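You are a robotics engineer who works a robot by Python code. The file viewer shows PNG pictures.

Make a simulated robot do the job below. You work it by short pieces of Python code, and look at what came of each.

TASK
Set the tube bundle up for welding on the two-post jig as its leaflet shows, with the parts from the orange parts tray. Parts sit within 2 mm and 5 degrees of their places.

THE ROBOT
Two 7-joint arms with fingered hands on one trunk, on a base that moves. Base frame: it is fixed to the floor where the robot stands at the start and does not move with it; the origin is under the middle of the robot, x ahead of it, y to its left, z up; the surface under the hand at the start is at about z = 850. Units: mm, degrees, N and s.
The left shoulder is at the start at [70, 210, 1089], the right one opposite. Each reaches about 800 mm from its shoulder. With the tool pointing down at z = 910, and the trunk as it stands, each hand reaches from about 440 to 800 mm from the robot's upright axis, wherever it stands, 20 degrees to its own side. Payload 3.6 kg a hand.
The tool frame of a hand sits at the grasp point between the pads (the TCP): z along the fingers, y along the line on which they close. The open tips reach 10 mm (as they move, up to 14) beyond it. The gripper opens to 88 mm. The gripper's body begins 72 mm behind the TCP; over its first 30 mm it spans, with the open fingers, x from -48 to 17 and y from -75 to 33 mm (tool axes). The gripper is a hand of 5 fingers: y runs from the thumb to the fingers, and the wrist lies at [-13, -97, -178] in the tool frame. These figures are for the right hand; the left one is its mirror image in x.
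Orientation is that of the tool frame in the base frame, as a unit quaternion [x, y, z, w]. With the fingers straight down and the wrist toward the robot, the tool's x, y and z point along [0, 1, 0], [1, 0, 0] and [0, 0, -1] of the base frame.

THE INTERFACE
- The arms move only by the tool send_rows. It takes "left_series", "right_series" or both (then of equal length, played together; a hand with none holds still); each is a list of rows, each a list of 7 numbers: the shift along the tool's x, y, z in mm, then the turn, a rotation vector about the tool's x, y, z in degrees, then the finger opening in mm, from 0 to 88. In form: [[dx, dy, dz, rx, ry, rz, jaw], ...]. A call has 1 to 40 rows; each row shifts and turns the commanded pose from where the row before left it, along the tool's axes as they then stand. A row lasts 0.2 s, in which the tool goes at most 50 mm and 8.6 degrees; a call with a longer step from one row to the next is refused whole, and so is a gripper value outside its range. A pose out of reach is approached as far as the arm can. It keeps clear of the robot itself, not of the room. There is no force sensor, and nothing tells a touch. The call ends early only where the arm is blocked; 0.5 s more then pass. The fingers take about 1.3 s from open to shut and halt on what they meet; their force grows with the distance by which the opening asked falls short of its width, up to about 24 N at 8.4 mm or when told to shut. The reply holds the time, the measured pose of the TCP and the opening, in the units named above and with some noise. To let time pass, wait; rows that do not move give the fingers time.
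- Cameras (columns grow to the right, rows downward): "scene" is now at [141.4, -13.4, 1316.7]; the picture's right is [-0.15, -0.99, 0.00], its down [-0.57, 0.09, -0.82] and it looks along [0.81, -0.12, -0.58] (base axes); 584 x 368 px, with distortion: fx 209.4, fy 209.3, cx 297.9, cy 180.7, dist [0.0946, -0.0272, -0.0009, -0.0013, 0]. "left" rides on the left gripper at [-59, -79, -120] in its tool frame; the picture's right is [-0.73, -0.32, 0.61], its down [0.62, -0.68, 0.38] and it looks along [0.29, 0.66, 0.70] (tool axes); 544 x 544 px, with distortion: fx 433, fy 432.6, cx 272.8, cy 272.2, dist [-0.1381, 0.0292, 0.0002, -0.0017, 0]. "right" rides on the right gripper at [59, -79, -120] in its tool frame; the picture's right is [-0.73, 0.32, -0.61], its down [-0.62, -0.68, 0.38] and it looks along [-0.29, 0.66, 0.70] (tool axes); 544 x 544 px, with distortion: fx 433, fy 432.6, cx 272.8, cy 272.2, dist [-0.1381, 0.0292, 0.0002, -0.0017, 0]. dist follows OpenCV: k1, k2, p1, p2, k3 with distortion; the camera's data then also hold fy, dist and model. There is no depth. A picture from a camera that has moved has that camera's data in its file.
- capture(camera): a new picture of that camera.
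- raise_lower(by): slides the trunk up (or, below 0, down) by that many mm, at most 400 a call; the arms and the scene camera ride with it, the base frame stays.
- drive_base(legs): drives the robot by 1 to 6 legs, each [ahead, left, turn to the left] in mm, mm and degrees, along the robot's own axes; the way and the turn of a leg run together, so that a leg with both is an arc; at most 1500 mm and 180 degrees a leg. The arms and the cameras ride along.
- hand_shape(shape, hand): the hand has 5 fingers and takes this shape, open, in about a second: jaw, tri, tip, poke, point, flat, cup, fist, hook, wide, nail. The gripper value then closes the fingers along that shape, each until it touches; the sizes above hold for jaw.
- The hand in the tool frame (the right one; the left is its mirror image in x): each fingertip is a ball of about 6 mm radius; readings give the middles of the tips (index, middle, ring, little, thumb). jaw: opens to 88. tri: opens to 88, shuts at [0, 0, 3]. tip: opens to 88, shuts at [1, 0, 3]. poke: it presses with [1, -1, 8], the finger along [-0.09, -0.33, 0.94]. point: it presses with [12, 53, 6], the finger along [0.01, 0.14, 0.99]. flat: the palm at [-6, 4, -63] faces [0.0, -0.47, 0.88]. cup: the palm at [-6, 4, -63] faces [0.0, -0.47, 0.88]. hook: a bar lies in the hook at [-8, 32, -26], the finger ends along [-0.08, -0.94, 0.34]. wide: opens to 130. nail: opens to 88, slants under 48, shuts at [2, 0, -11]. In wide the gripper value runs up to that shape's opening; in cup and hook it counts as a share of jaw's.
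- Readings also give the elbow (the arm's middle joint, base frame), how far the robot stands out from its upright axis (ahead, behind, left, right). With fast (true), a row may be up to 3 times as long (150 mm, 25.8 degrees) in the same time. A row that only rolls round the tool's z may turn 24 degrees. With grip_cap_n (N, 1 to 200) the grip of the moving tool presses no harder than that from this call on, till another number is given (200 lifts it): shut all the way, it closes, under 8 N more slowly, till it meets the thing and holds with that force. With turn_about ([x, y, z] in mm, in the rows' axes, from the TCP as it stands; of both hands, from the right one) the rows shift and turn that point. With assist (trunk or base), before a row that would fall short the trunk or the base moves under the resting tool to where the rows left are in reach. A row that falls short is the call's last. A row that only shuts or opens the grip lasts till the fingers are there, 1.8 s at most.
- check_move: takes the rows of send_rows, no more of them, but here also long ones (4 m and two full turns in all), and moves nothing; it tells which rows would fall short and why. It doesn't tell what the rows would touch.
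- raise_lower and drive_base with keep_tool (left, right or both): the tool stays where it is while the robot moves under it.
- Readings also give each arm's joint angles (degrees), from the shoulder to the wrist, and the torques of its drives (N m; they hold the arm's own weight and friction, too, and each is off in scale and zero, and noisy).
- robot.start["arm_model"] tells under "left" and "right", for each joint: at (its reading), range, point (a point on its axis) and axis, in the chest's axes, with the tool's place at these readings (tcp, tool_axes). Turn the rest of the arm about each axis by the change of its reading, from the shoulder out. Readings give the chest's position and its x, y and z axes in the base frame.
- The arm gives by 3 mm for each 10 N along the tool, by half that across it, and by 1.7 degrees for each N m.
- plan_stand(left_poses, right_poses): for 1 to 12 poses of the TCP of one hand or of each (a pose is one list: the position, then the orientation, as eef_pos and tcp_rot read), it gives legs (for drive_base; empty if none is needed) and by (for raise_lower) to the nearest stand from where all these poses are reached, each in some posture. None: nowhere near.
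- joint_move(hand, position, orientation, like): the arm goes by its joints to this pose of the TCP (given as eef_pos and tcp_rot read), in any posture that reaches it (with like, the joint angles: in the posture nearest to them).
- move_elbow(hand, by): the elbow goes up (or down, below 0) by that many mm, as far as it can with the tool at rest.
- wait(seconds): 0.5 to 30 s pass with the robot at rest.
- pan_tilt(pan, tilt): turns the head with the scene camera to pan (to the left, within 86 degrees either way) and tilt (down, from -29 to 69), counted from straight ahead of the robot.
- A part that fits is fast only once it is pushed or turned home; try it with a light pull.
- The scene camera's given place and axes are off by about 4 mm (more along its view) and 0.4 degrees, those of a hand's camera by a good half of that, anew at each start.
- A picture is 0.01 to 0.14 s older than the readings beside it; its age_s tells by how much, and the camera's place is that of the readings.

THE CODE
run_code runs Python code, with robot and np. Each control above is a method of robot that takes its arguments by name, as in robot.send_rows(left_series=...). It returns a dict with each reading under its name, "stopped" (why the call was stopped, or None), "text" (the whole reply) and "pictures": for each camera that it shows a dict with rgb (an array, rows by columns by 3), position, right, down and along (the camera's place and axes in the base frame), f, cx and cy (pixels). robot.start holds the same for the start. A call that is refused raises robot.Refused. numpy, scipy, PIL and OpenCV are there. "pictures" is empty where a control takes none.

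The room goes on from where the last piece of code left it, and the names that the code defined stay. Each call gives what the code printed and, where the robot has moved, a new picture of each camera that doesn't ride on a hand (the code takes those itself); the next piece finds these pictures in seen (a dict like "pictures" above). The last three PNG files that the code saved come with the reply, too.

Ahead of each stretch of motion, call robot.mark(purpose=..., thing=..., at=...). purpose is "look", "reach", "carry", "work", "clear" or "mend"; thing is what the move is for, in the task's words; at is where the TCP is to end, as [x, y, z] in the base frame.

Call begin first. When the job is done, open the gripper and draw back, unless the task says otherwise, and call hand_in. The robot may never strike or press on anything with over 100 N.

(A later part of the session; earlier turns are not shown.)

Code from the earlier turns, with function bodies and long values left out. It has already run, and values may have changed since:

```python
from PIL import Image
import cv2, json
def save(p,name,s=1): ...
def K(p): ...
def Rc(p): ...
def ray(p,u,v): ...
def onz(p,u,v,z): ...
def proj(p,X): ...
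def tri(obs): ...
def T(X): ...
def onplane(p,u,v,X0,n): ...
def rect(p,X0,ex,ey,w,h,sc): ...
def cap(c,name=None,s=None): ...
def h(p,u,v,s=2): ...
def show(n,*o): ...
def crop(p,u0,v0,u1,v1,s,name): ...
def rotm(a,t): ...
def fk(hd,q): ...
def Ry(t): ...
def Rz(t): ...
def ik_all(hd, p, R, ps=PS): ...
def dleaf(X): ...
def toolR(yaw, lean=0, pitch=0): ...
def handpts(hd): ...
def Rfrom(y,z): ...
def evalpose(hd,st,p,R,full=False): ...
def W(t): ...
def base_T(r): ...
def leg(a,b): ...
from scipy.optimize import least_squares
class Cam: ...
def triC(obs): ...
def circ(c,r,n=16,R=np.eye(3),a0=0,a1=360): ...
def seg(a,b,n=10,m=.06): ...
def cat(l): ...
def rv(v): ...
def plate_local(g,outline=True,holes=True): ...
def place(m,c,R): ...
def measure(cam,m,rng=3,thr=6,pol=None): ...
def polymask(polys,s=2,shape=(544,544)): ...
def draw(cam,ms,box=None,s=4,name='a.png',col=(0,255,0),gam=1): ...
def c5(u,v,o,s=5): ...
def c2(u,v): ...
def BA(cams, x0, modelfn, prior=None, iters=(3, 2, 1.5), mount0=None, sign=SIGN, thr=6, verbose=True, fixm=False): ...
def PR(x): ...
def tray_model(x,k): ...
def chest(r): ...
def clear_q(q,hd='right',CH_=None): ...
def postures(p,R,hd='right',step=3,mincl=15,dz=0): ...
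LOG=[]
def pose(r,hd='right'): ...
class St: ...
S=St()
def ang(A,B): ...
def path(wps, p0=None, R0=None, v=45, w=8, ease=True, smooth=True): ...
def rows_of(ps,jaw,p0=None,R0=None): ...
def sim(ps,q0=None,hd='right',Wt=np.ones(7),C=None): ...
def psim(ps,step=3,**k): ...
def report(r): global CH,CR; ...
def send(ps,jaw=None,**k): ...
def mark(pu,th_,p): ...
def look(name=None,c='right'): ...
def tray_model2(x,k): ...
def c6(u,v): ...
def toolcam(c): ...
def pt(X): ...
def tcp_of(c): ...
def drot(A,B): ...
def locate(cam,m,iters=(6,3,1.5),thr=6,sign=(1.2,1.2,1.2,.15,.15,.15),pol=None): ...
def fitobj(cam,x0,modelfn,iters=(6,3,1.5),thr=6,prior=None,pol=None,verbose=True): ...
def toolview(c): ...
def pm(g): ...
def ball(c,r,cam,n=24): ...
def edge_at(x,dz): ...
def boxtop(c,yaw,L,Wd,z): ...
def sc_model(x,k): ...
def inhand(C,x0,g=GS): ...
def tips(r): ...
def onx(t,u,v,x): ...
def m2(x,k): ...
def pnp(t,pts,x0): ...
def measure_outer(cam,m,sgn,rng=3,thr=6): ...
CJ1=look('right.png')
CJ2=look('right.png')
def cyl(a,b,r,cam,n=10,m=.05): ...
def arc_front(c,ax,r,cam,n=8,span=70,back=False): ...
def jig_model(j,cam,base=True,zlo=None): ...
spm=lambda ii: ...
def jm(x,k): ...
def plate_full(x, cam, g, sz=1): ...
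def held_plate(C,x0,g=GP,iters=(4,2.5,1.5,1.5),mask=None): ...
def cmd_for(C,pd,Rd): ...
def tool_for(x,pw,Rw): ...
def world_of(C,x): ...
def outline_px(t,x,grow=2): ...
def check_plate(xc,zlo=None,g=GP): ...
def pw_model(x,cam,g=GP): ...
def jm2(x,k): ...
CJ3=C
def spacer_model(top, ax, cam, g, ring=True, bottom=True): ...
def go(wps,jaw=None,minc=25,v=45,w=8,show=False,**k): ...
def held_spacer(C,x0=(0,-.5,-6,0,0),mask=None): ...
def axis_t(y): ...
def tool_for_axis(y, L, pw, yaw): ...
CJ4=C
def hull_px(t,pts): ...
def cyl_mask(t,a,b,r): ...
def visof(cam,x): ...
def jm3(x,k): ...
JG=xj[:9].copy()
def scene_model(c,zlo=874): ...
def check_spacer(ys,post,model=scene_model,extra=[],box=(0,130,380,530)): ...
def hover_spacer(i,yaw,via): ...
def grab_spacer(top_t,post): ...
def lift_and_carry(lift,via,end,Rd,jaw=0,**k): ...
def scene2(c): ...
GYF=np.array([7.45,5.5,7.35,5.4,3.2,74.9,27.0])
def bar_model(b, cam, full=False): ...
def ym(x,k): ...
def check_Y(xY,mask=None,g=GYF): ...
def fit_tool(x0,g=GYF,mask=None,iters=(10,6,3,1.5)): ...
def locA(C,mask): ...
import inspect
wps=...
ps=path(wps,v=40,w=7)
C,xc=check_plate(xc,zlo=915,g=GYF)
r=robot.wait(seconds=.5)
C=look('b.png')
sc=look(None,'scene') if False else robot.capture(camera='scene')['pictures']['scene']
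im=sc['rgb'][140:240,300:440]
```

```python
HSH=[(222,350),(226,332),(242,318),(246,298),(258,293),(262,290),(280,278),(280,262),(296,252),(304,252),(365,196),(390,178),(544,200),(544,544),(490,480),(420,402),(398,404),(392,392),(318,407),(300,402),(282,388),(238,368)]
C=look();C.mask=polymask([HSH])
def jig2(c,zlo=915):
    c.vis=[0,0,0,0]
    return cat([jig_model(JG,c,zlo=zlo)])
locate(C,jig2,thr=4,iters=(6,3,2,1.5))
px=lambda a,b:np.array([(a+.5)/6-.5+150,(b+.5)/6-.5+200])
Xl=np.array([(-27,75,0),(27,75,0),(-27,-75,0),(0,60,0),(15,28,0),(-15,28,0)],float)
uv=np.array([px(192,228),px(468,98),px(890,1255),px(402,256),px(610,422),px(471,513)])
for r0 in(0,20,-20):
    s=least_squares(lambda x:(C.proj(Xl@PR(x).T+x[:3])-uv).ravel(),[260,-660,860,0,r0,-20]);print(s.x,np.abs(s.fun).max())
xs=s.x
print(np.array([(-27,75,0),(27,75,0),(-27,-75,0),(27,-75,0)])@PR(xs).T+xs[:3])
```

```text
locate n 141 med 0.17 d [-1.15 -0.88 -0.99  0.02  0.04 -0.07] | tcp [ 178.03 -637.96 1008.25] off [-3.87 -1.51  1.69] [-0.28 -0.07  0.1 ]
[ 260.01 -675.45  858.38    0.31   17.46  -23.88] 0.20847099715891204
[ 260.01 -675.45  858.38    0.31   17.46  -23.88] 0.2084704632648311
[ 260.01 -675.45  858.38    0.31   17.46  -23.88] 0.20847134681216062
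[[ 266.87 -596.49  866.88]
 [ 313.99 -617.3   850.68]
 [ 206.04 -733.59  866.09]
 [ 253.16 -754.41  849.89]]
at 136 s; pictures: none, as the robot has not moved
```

```python
import os,glob,time
fs=sorted(glob.glob('*.png'),key=os.path.getmtime);print(os.getcwd(),fs)
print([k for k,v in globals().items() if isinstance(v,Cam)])
for i,(p,R,r) in enumerate(LOG):
    print(i,r['t'],np.round(p),r['right_opening'],tips(r))
```

```text
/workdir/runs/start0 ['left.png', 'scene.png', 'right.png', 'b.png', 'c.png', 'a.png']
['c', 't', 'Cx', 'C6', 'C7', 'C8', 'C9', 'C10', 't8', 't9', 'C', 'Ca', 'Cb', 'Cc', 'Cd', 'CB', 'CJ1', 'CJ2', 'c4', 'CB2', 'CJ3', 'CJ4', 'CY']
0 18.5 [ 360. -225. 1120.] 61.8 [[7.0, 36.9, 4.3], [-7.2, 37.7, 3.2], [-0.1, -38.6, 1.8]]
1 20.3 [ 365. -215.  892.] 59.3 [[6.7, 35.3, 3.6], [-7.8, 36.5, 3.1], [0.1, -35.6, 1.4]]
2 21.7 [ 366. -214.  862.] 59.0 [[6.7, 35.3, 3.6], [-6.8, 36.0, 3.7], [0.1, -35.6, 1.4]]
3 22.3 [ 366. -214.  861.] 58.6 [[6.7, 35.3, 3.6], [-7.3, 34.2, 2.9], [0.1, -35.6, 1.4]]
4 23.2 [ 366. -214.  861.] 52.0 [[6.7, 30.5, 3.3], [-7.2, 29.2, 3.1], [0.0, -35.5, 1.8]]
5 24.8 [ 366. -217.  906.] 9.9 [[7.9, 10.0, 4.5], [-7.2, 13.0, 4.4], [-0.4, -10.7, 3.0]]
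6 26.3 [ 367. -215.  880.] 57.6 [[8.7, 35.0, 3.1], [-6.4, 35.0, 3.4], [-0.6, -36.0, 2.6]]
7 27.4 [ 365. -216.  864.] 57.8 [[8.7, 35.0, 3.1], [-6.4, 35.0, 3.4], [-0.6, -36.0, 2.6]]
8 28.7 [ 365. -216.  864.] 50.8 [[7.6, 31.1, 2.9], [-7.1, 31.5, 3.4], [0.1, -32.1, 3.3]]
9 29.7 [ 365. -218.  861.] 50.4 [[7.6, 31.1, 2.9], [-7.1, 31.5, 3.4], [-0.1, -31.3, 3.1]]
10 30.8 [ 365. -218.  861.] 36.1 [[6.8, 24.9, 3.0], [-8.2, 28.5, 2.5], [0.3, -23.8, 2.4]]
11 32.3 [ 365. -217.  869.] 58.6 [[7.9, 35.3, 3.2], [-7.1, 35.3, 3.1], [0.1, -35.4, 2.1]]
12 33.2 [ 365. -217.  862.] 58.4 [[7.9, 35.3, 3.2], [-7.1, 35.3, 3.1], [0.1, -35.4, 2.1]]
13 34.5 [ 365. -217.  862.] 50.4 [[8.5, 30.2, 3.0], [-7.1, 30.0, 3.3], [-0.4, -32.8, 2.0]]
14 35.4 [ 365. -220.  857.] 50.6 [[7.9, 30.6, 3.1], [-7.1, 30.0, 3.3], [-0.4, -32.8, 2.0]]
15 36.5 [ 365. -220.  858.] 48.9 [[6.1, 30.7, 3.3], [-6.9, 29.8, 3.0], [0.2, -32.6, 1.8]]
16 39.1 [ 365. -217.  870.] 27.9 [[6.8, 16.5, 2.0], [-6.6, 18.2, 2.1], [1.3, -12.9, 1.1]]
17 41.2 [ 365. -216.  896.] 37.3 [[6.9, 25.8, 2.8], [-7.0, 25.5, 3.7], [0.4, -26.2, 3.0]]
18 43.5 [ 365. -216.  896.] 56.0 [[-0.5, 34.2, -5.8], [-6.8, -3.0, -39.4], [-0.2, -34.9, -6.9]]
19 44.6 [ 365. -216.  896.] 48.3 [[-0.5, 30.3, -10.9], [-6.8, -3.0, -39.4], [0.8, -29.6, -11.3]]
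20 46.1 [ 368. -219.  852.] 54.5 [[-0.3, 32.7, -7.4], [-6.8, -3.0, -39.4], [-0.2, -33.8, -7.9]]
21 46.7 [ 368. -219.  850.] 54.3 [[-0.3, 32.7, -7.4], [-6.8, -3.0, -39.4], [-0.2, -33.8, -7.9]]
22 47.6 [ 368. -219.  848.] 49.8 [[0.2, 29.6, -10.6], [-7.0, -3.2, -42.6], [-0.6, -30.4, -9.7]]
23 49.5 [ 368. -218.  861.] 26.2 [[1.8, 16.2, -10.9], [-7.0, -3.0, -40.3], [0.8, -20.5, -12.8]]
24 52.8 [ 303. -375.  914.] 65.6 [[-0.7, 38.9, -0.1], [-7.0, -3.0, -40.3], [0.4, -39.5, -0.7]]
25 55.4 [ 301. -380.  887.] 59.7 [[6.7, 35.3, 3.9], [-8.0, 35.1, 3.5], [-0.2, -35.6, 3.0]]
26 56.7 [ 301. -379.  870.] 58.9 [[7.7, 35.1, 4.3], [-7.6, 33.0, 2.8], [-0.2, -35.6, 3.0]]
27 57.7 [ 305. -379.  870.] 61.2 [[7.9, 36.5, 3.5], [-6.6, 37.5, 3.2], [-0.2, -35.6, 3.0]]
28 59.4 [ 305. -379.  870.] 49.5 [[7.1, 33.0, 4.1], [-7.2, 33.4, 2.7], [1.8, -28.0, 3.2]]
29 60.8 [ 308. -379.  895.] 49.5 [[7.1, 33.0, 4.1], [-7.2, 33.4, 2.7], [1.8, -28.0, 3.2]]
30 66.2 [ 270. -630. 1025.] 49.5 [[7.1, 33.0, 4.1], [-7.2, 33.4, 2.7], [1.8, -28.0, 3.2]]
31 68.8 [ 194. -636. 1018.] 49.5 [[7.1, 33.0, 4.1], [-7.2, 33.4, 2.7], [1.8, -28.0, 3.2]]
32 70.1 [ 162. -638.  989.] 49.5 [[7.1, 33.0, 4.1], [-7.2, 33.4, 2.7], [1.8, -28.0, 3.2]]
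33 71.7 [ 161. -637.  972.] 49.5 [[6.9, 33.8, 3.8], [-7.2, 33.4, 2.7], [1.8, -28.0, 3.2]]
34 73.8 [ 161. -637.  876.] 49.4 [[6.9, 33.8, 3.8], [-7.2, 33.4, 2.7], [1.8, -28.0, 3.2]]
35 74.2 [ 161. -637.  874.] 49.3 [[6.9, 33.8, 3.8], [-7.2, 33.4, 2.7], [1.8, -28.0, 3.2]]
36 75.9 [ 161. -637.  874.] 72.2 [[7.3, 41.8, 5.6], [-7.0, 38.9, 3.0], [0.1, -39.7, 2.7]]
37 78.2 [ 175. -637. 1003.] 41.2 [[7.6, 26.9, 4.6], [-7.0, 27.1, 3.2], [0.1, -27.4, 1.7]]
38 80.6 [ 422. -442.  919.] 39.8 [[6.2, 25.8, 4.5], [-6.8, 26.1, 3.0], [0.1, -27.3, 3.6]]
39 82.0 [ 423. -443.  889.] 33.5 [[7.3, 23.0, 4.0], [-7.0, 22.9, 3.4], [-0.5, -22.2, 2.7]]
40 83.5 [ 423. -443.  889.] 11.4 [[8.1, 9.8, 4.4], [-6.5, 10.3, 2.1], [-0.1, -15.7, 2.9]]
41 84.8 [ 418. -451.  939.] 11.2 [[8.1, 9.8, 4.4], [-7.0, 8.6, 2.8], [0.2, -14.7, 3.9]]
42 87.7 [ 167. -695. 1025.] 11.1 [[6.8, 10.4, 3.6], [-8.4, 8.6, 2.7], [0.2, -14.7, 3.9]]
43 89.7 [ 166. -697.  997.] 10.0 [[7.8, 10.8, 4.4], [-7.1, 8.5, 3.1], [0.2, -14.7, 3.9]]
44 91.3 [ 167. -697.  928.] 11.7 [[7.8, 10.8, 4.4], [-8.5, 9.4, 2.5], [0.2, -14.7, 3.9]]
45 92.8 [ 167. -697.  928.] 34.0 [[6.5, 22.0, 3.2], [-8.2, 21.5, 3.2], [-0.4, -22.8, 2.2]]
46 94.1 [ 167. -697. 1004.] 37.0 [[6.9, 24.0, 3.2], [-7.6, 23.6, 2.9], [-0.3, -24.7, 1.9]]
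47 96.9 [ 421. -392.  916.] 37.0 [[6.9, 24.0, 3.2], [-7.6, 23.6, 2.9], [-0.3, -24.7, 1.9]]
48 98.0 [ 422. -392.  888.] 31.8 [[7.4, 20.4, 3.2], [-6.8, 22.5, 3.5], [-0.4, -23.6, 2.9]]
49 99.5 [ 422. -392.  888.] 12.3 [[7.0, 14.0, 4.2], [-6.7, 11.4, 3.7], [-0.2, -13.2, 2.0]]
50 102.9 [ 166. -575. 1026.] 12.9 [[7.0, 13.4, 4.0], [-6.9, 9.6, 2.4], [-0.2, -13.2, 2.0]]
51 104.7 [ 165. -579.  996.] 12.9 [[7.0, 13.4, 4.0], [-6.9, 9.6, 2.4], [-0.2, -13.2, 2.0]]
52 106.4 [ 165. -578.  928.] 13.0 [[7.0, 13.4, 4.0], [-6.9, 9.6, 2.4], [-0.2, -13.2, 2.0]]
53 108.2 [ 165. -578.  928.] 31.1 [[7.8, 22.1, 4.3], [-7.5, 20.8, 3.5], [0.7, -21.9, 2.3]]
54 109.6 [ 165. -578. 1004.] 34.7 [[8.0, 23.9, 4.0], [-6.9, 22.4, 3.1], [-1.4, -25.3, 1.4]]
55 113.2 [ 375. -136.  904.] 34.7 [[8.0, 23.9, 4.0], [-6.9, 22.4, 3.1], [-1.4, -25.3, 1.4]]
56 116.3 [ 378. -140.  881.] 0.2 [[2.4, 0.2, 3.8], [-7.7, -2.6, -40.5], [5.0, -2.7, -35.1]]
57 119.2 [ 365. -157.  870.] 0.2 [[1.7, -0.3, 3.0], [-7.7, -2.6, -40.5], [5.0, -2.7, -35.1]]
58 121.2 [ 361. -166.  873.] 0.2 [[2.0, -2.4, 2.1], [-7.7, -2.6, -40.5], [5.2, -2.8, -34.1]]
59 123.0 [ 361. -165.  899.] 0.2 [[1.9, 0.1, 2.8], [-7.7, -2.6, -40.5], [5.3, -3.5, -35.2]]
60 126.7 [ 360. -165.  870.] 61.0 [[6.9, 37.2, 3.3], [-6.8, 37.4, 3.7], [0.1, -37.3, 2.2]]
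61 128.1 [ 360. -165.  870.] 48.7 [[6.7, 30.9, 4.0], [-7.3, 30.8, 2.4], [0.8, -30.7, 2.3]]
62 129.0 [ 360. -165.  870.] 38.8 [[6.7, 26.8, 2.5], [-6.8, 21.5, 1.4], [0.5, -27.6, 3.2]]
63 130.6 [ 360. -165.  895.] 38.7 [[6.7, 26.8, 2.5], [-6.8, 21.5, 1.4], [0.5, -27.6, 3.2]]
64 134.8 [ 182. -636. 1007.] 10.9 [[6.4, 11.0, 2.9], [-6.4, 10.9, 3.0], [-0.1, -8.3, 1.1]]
at 136 s; pictures: none, as the robot has not moved
```

```python
def outl(xs):
    Cn=[(-27,75,0),(27,75,0),(27,-75,0),(-27,-75,0)]
    return cat([seg(Cn[i],Cn[(i+1)%4],40) for i in range(4)])[0]@PR(xs).T+xs[:3]
ims=[draw(c_,[outl(xs)],None,1.5 if False else 2,None,gam=.7)[::1] for c_ in(CJ1,CJ2,CJ3,CJ4)]
Image.fromarray(cv2.resize(np.vstack([np.hstack(ims[:2]),np.hstack(ims[2:])]),(1700,1700),interpolation=cv2.INTER_AREA)).save('a.png')
```

```text
at 136 s; pictures: a.png
```

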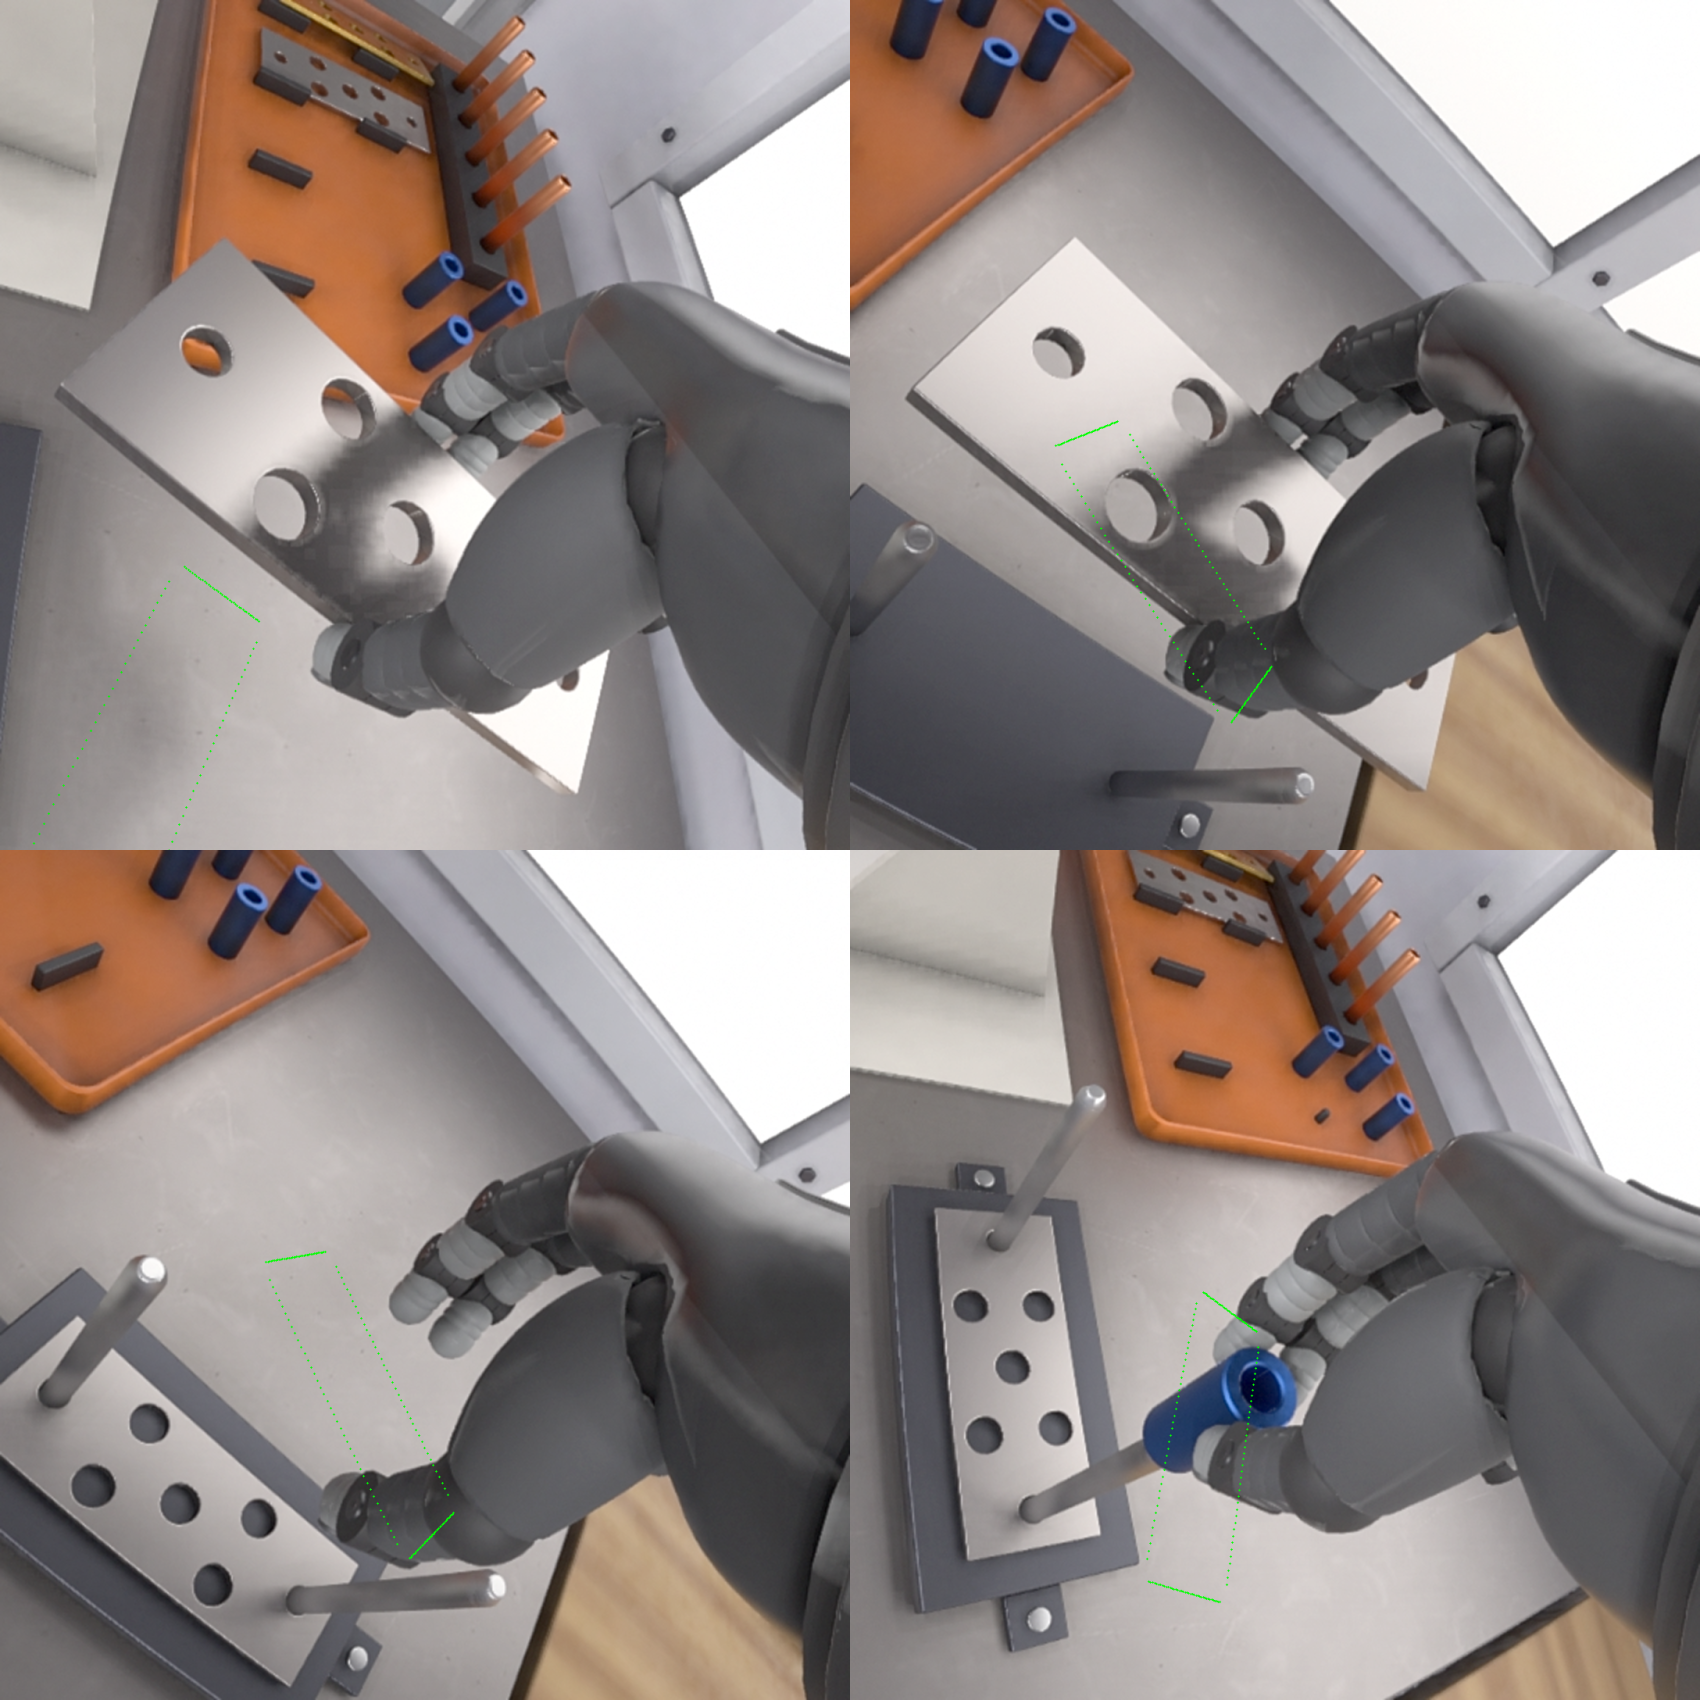

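```python
im=sc['rgb'][145:215,195:315];Image.fromarray(cv2.resize((255*(im/255.)**.7).astype('u1'),None,fx=10,fy=10,interpolation=cv2.INTER_CUBIC)).save('c.png')
# average several frames
acc=[look() for _ in range(6)];C=acc[-1];C.rgb=np.mean([a.rgb for a in acc],0).astype('u1')
for k in C.__dict__: print(k,type(C.__dict__[k]))
_=draw(C,[],(225,340,325,430),12,'a.png',gam=.6)
_=draw(C,[],(160,220,260,350),10,'b.png',gam=.5)
```

```text
p <class 'dict'>
name <class 'str'>
pos0 <class 'numpy.ndarray'>
R0 <class 'numpy.ndarray'>
pos <class 'numpy.ndarray'>
R <class 'numpy.ndarray'>
rgb <class 'numpy.ndarray'>
g <class 'numpy.ndarray'>
mask <class 'NoneType'>
tp <class 'numpy.ndarray'>
tR <class 'numpy.ndarray'>
r <class 'dict'>
at 136 s; pictures: c.png, a.png, b.png
```

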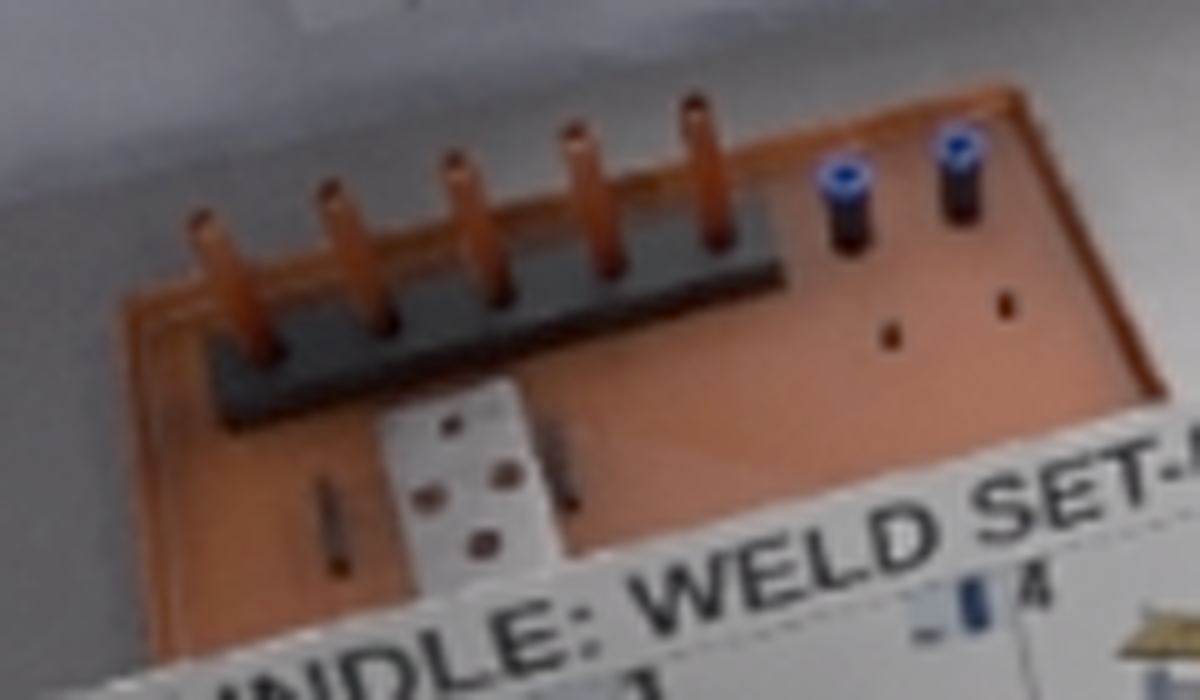

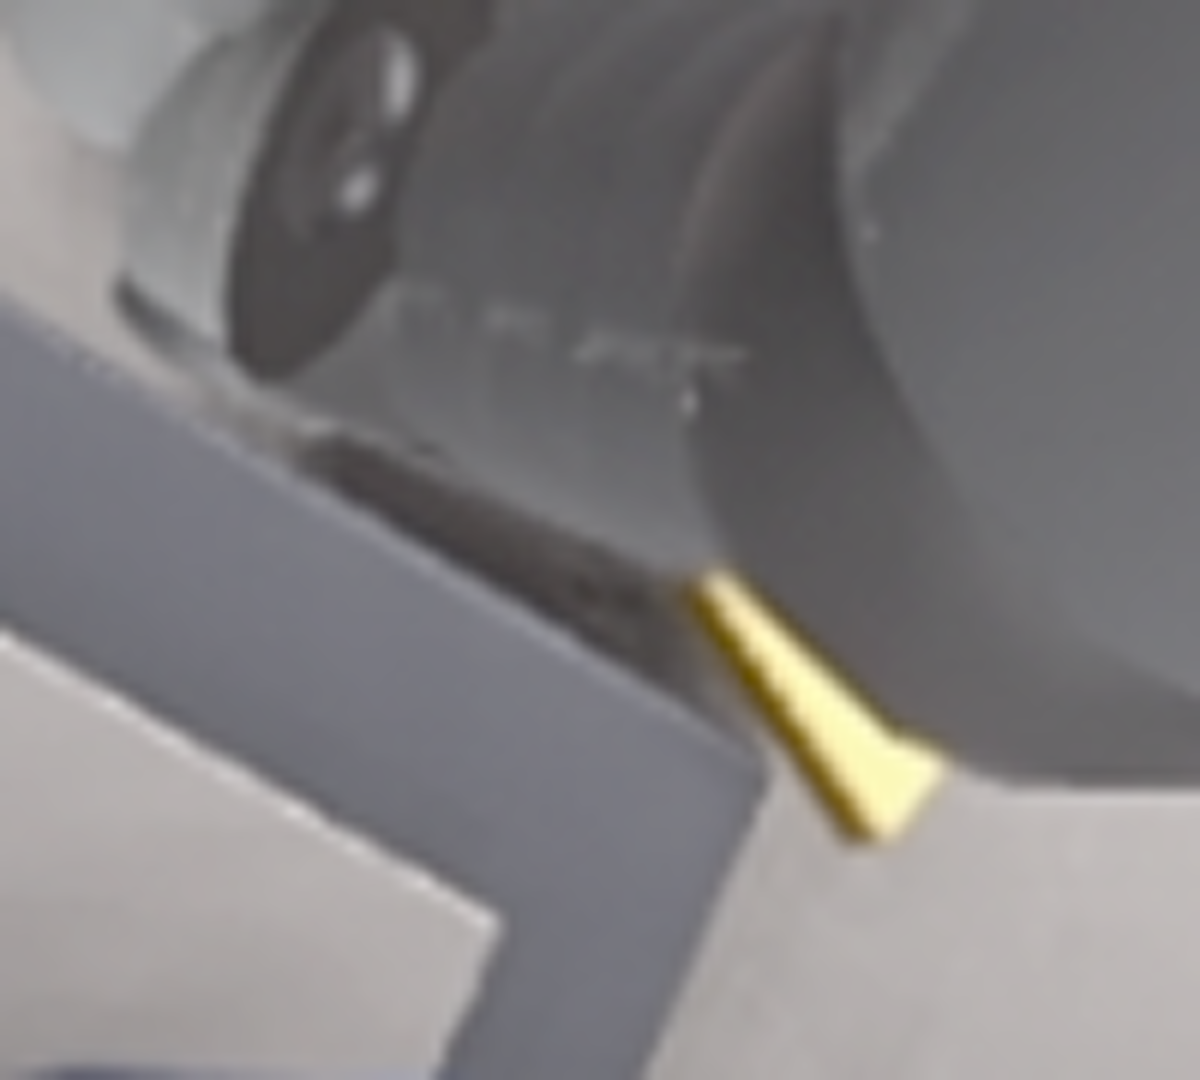

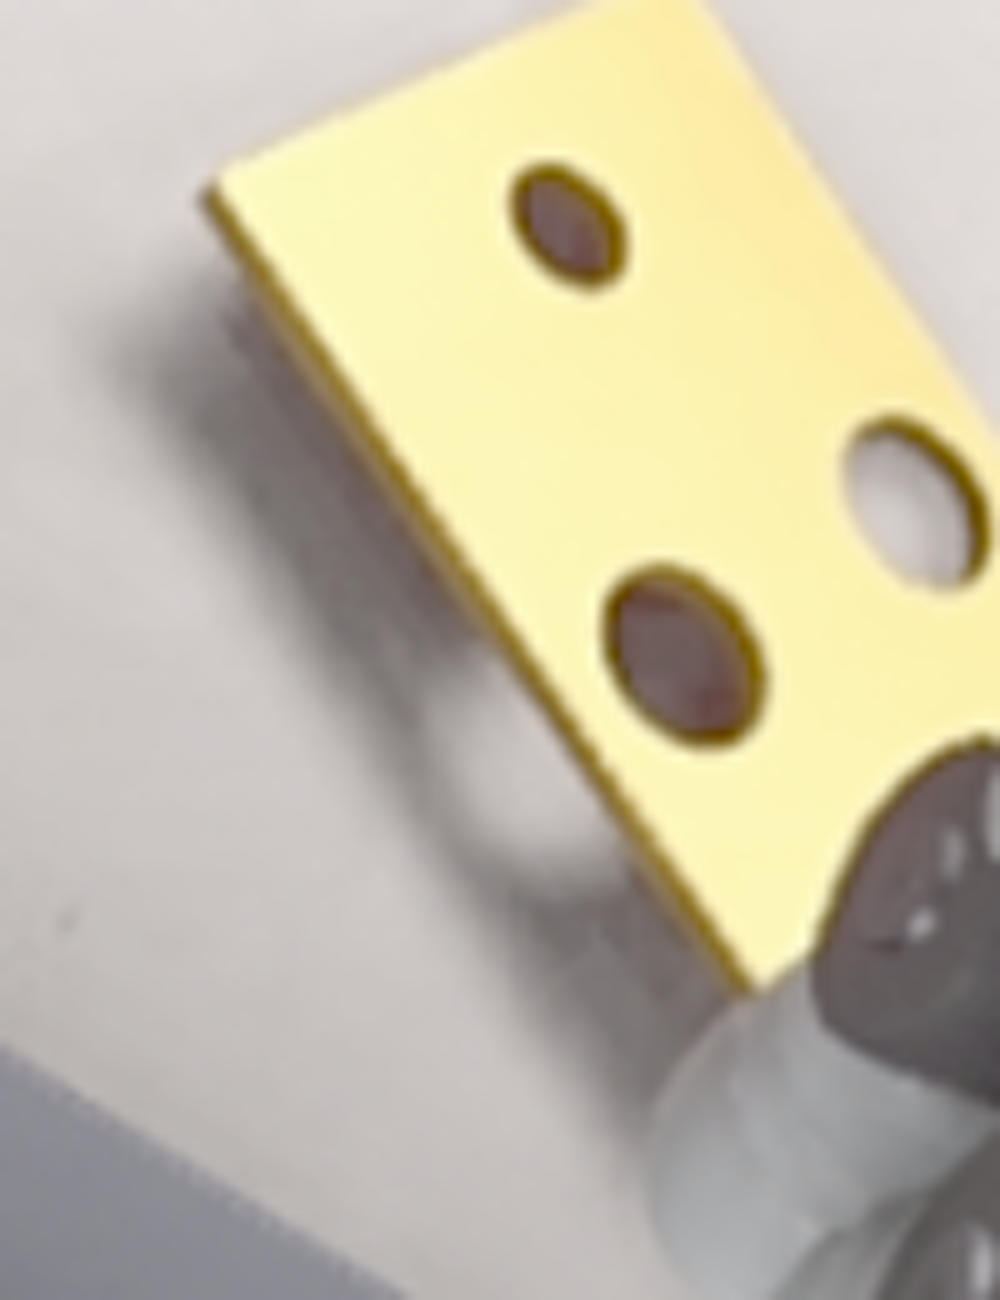

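```python
print(S.r['right_fingertips'])
t3=toolview(CJ3);print(CJ3.r['right_fingertips'],CJ3.r['right_opening'])
tp=np.array(CJ3.r['right_fingertips'])
def sph(t,c,r=6,n=40):
    d=(c-t.pos);d/=np.linalg.norm(d);a=np.cross(d,[0,0,1.]);a/=np.linalg.norm(a);b=np.cross(d,a)
    th=np.linspace(0,2*np.pi,n,endpoint=False);return c+r*(np.outer(np.cos(th),a)+np.outer(np.sin(th),b))
_=draw(t3,[sph(t3,tp[i]) for i in(0,1,4)],(190,180,390,460),5,'a.png',gam=.7)
t4=toolview(C);tp=np.array(S.r['right_fingertips'])
_=draw(t4,[sph(t4,tp[i]) for i in(0,1,4)],(190,180,390,460),5,'b.png',gam=.7)
```

```text
[[7.4, 1.7, 4.1], [-6.6, 0.6, 1.9], [-21.4, -6.1, -49.3], [-30.3, -6.5, -54.7], [-0.1, -1.8, 1.6]]
[[7.6, 26.9, 4.6], [-7.0, 27.1, 3.2], [-21.0, -6.0, -46.1], [-30.5, -6.9, -52.1], [0.1, -27.4, 1.7]] 41.2
at 136 s; pictures: a.png, b.png
```

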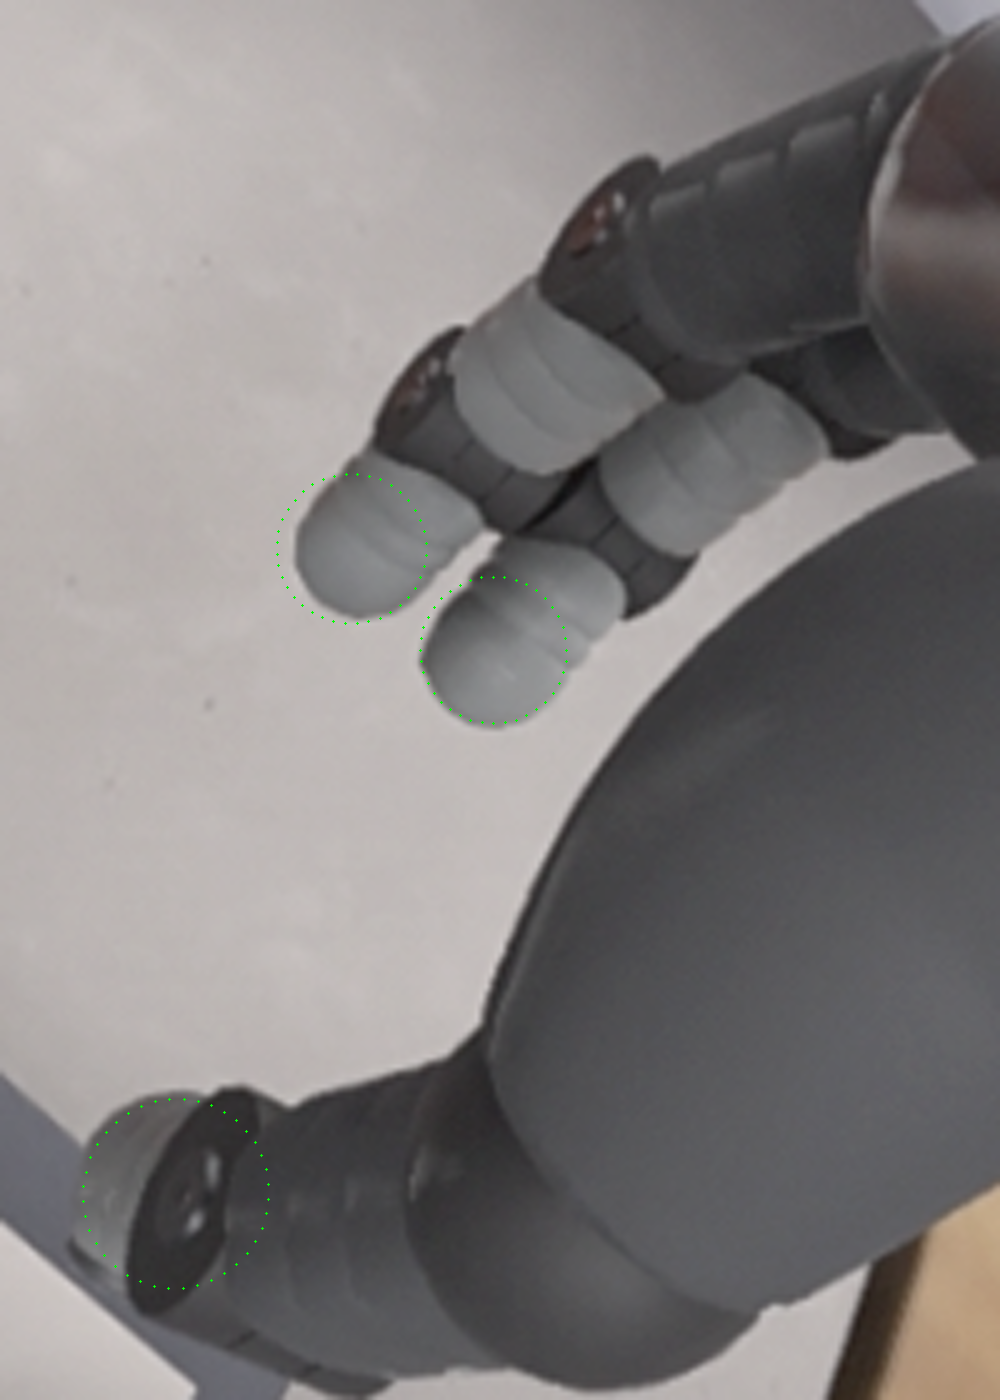

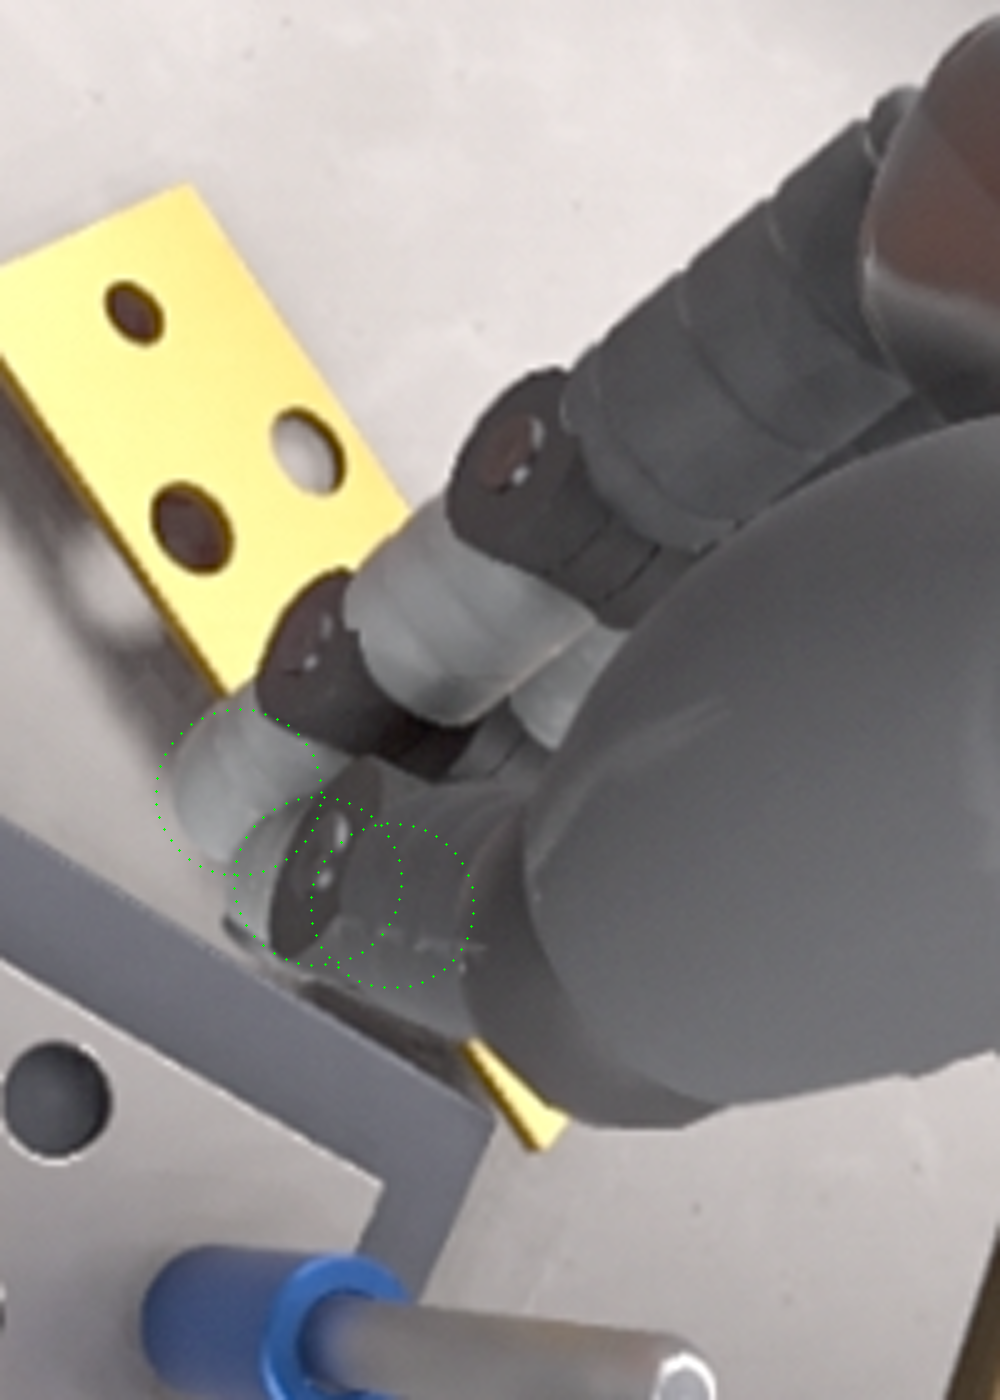

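```python
def onx(t,px_,x0):
    d=t.ray(px_);d=np.ravel(d);return t.pos+d*(x0-t.pos[0])/d[0]
p5=lambda a,b:np.array([(a+.5)/5-.5+190,(b+.5)/5-.5+180])
for x0 in(13,14,15):
    print(x0,'open41 dip',onx(t3,p5(415,385),x0),'pip',onx(t3,p5(590,225),x0+.5),'| shut dip',onx(t4,p5(300,645),x0),'pip',onx(t4,p5(505,452),x0+.5))
for x0 in(6,7,8):print('thumb ip',x0,onx(t3,p5(188,1200),x0),onx(t4,p5(312,862),x0))
Rs=PR(xs);# local x across (toward far edge), y along, z up
RT=np.array([Rs[:,1],Rs[:,0],-Rs[:,2]]).T;print(np.linalg.det(RT),drot(RT,toolR(0)))
pG=xs[:3]+Rs@[-18,0,1.4];print(pG)
ps=path([((235,-660,990),None),(pG-RT[:,2]*25,RT),(pG,RT)],v=30)
psim(ps,1)
```

```text
Traceback (most recent call last):
  File "code86", line 5, in <module>
    print(x0,'open41 dip',onx(t3,p5(415,385),x0),'pip',onx(t3,p5(590,225),x0+.5),'| shut dip',onx(t4,p5(300,645),x0),'pip',onx(t4,p5(505,452),x0+.5))
                          ~~~^^^^^^^^^^^^^^^^^^^
  File "code86", line 2, in onx
    d=t.ray(px_);d=np.ravel(d);return t.pos+d*(x0-t.pos[0])/d[0]
TypeError: Cam.ray() missing 1 required positional argument: 'v'
at 136 s; pictures: none, as the robot has not moved
```

```python
def onx(t,px_,x0):
    d=np.ravel(t.ray(*px_));return t.pos+d*(x0-t.pos[0])/d[0]
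for x0 in(13,14,15):
    print(x0,'open41 dip',onx(t3,p5(415,385),x0),'pip',onx(t3,p5(590,225),x0+.5),'| shut dip',onx(t4,p5(300,645),x0),'pip',onx(t4,p5(505,452),x0+.5))
for x0 in(6,7,8):print('thumb ip',x0,onx(t3,p5(188,1200),x0),onx(t4,p5(312,862),x0))
Rs=PR(xs);# local x across (toward far edge), y along, z up
RT=np.array([Rs[:,1],Rs[:,0],-Rs[:,2]]).T;print(np.linalg.det(RT),drot(RT,toolR(0)))
pG=xs[:3]+Rs@[-18,0,1.4];print(pG)
ps=path([((235,-660,990),None),(pG-RT[:,2]*25,RT),(pG,RT)],v=30)
psim(ps,1)
```

```text
13 open41 dip [13.   35.12 -5.88] pip [ 13.5   41.08 -24.76] | shut dip [13.    6.28 -8.14] pip [ 13.5   14.76 -27.01]
14 open41 dip [14.   32.56 -8.44] pip [ 14.5   38.36 -26.92] | shut dip [ 14.     4.36 -10.64] pip [ 14.5   12.63 -29.12]
15 open41 dip [ 15.    30.   -10.99] pip [ 15.5   35.63 -29.08] | shut dip [ 15.     2.43 -13.15] pip [ 15.5   10.49 -31.24]
thumb ip 6 [  6.   -33.61 -12.7 ] [ 6.   -7.97 -9.35]
thumb ip 7 [  7.   -34.52 -14.78] [  7.    -9.37 -11.5 ]
thumb ip 8 [  8.   -35.43 -16.87] [  8.   -10.77 -13.65]
1.0 [  3.94  17.14 -23.7 ]
[ 244.69 -668.69  865.12]
0 [ 195. -642. 1006.] [  82.  135. -117.  122.   68.  -36.   31.] err 0.0 cl [155.  86.] elb [-101. -735. 1353.]
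1 [ 220. -653.  999.] [  83.  131. -117.  116.   72.  -35.   29.] err 0.0 cl [159.  91.] elb [ -77. -738. 1347.]
2 [ 238. -662.  984.] [  85.  127. -120.  111.   71.  -35.   32.] err 0.1 cl [158.  96.] elb [ -56. -739. 1338.]
3 [ 245. -667.  957.] [  89.  123. -126.  108.   63.  -35.   43.] err 0.0 cl [148.  97.] elb [ -36. -738. 1324.]
4 [ 249. -670.  929.] [  93.  119. -133.  104.   58.  -36.   53.] err 0.0 cl [140. 105.] elb [ -18. -735. 1311.]
5 [ 251. -672.  901.] [  99.  116. -141.  100.   53.  -36.   63.] err 0.0 cl [135. 115.] elb [   1. -731. 1298.]
6 [ 248. -670.  873.] [  91.  105. -146.   96.   45.  -27.   83.] err 0.0 cl [133. 122.] elb [  49. -719. 1313.]
7 [ 245. -669.  865.] [  87.  102. -146.   96.   40.  -24.   91.] err 0.0 cl [132. 122.] elb [  64. -714. 1317.]
min clearance [132.  86.] max err 0.1
at 136 s; pictures: none, as the robot has not moved
```

```python
mark('mend','yellow baffle',pG)
r=robot.hand_shape(shape='tip',hand='right');S.jaw=88;report(r)
o3=np.array([3.9,1.5,-1.5])
r=go([((232,-657,990),None),(pG-RT[:,2]*32+o3,RT)],lambda s:88+(24-88)*min(1,s*1.6),v=30)
print(r['right_fingertips'])
C=look('b.png')
```

```text
t 136.8 stop None tcp [ 179.09 -639.64 1008.  ] d [-2.81 -3.19  1.44] dR [-0.2  0.   0.2] open 81.2
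 q [81.2, 138.4, -117.7, 125.2, 66.2, -35.2, 31.6] elb [-118.92 -729.91 1357.5 ] cl [157.  90.] chest [-224.5  -288.06 1338.1 ] tq [-5.98, 1.11, 3.3, 1.24, -0.02, 0.43, 0.03]
t 139.7 stop None tcp [ 253.31 -675.04  894.7 ] d [-3.99 -3.82  0.56] dR [-0.3 -0.2 -0.2] open 24.7
 q [90.0, 110.3, -138.5, 99.2, 50.9, -32.4, 72.8] elb [  25.56 -729.46 1312.8 ] cl [135. 120.] chest [-225.35 -288.91 1336.  ] tq [-0.27, -0.63, 2.88, 1.05, -0.16, 0.17, 0.08]
["right joints allow a turn about the tool's z of: [120.0, -10.0]"]
[[0.1, 18.4, 2.3], [-6.8, -4.1, -39.8], [-20.7, -6.4, -46.7], [-31.3, -6.9, -50.6], [0.4, -18.8, 2.0]]
at 140 s; pictures: scene, b.png
```

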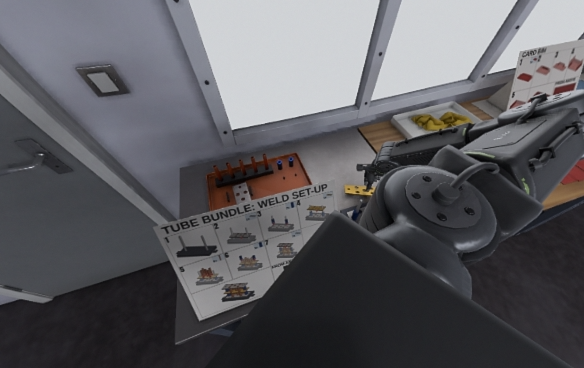

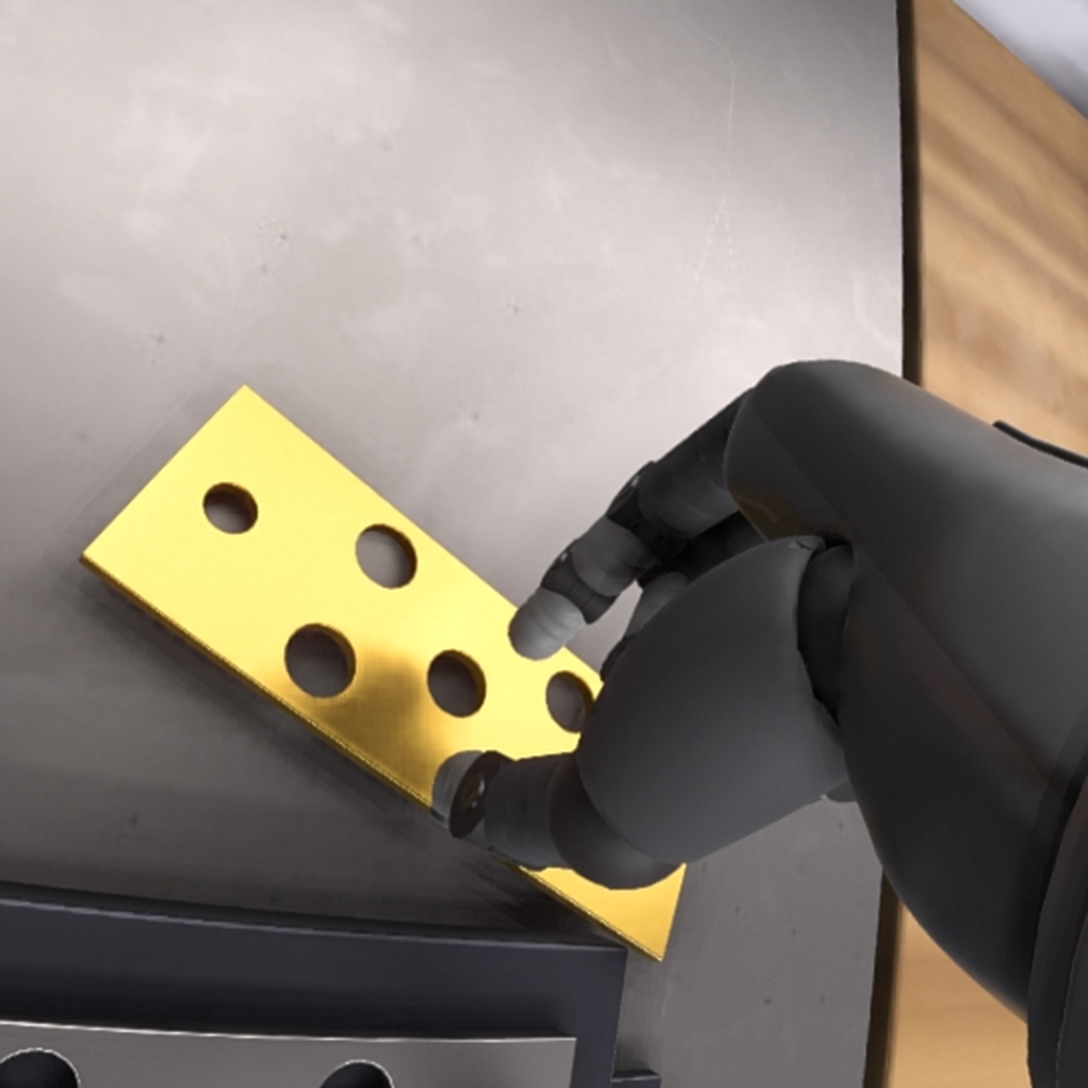

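```python
HTIP=[(251,314),(258,300),(268,290),(272,274),(300,252),(310,232),(360,200),(376,184),(420,176),(544,200),(544,544),(490,485),(425,402),(400,405),(345,436),(322,448),(290,444),(270,437),(240,424),(222,420),(213,404),(216,382),(232,372),(285,374),(296,345),(300,326),(302,306),(292,316),(278,331),(262,333)]
def avg_look(n=4):
    acc=[look() for _ in range(n)];C=acc[-1];C.rgb=np.mean([a.rgb for a in acc],0).astype('u1');C.g=np.mean([a.g for a in acc],0)
    C.p=dict(C.p);C.p['rgb']=C.rgb;return C
C=avg_look()
x1,t=held_plate(C,[0,18,30.6,0,0,0],GYF,iters=(12,8,4,2.5,1.5),mask=[HTIP])
def fit_ball(t,c0,a0,a1,r=5.8):
    # silhouette arc; direction only (x fixed)
    def mdl(y):
        c=np.array([c0[0],y[0],y[1]]);d=c-t.pos;d/=np.linalg.norm(d)
        a=t.R[:,0]-d*(d@t.R[:,0]);a/=np.linalg.norm(a);b=np.cross(d,a)
        th=np.radians(np.linspace(a0,a1,24));return (c+y[2]*(np.outer(np.cos(th),a)+np.outer(np.sin(th),b)),-np.outer(np.sin(th),a)+np.outer(np.cos(th),b))
    m0=t.mask;t.mask=None
    y=fitobj(t,[c0[1],c0[2],r],mdl,iters=(3,2,1.5),thr=4);t.mask=m0;return y,mdl(y)
tp=np.array(S.r['right_fingertips'])
yi,mi=fit_ball(t,tp[0],60,215);yt,mt=fit_ball(t,tp[4],165,260)
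_=draw(t,[plate_full(x1,t,GYF),mi,mt],(30,180,360,490),4,'a.png',gam=.7)
```

```text
fit n 220 / 334 med 0.14 x [-0.52 15.44 31.58  0.37 -0.18  0.05] sd [0.02 0.05 0.08 0.09 0.08 0.05]
fit n 24 / 24 med 0.08 x [18.33  3.74  5.47] sd [0.11 0.14 0.08]
fit n 24 / 24 med 0.12 x [-19.     0.37   6.81] sd [0.32 0.63 0.21]
at 140 s; pictures: a.png
```

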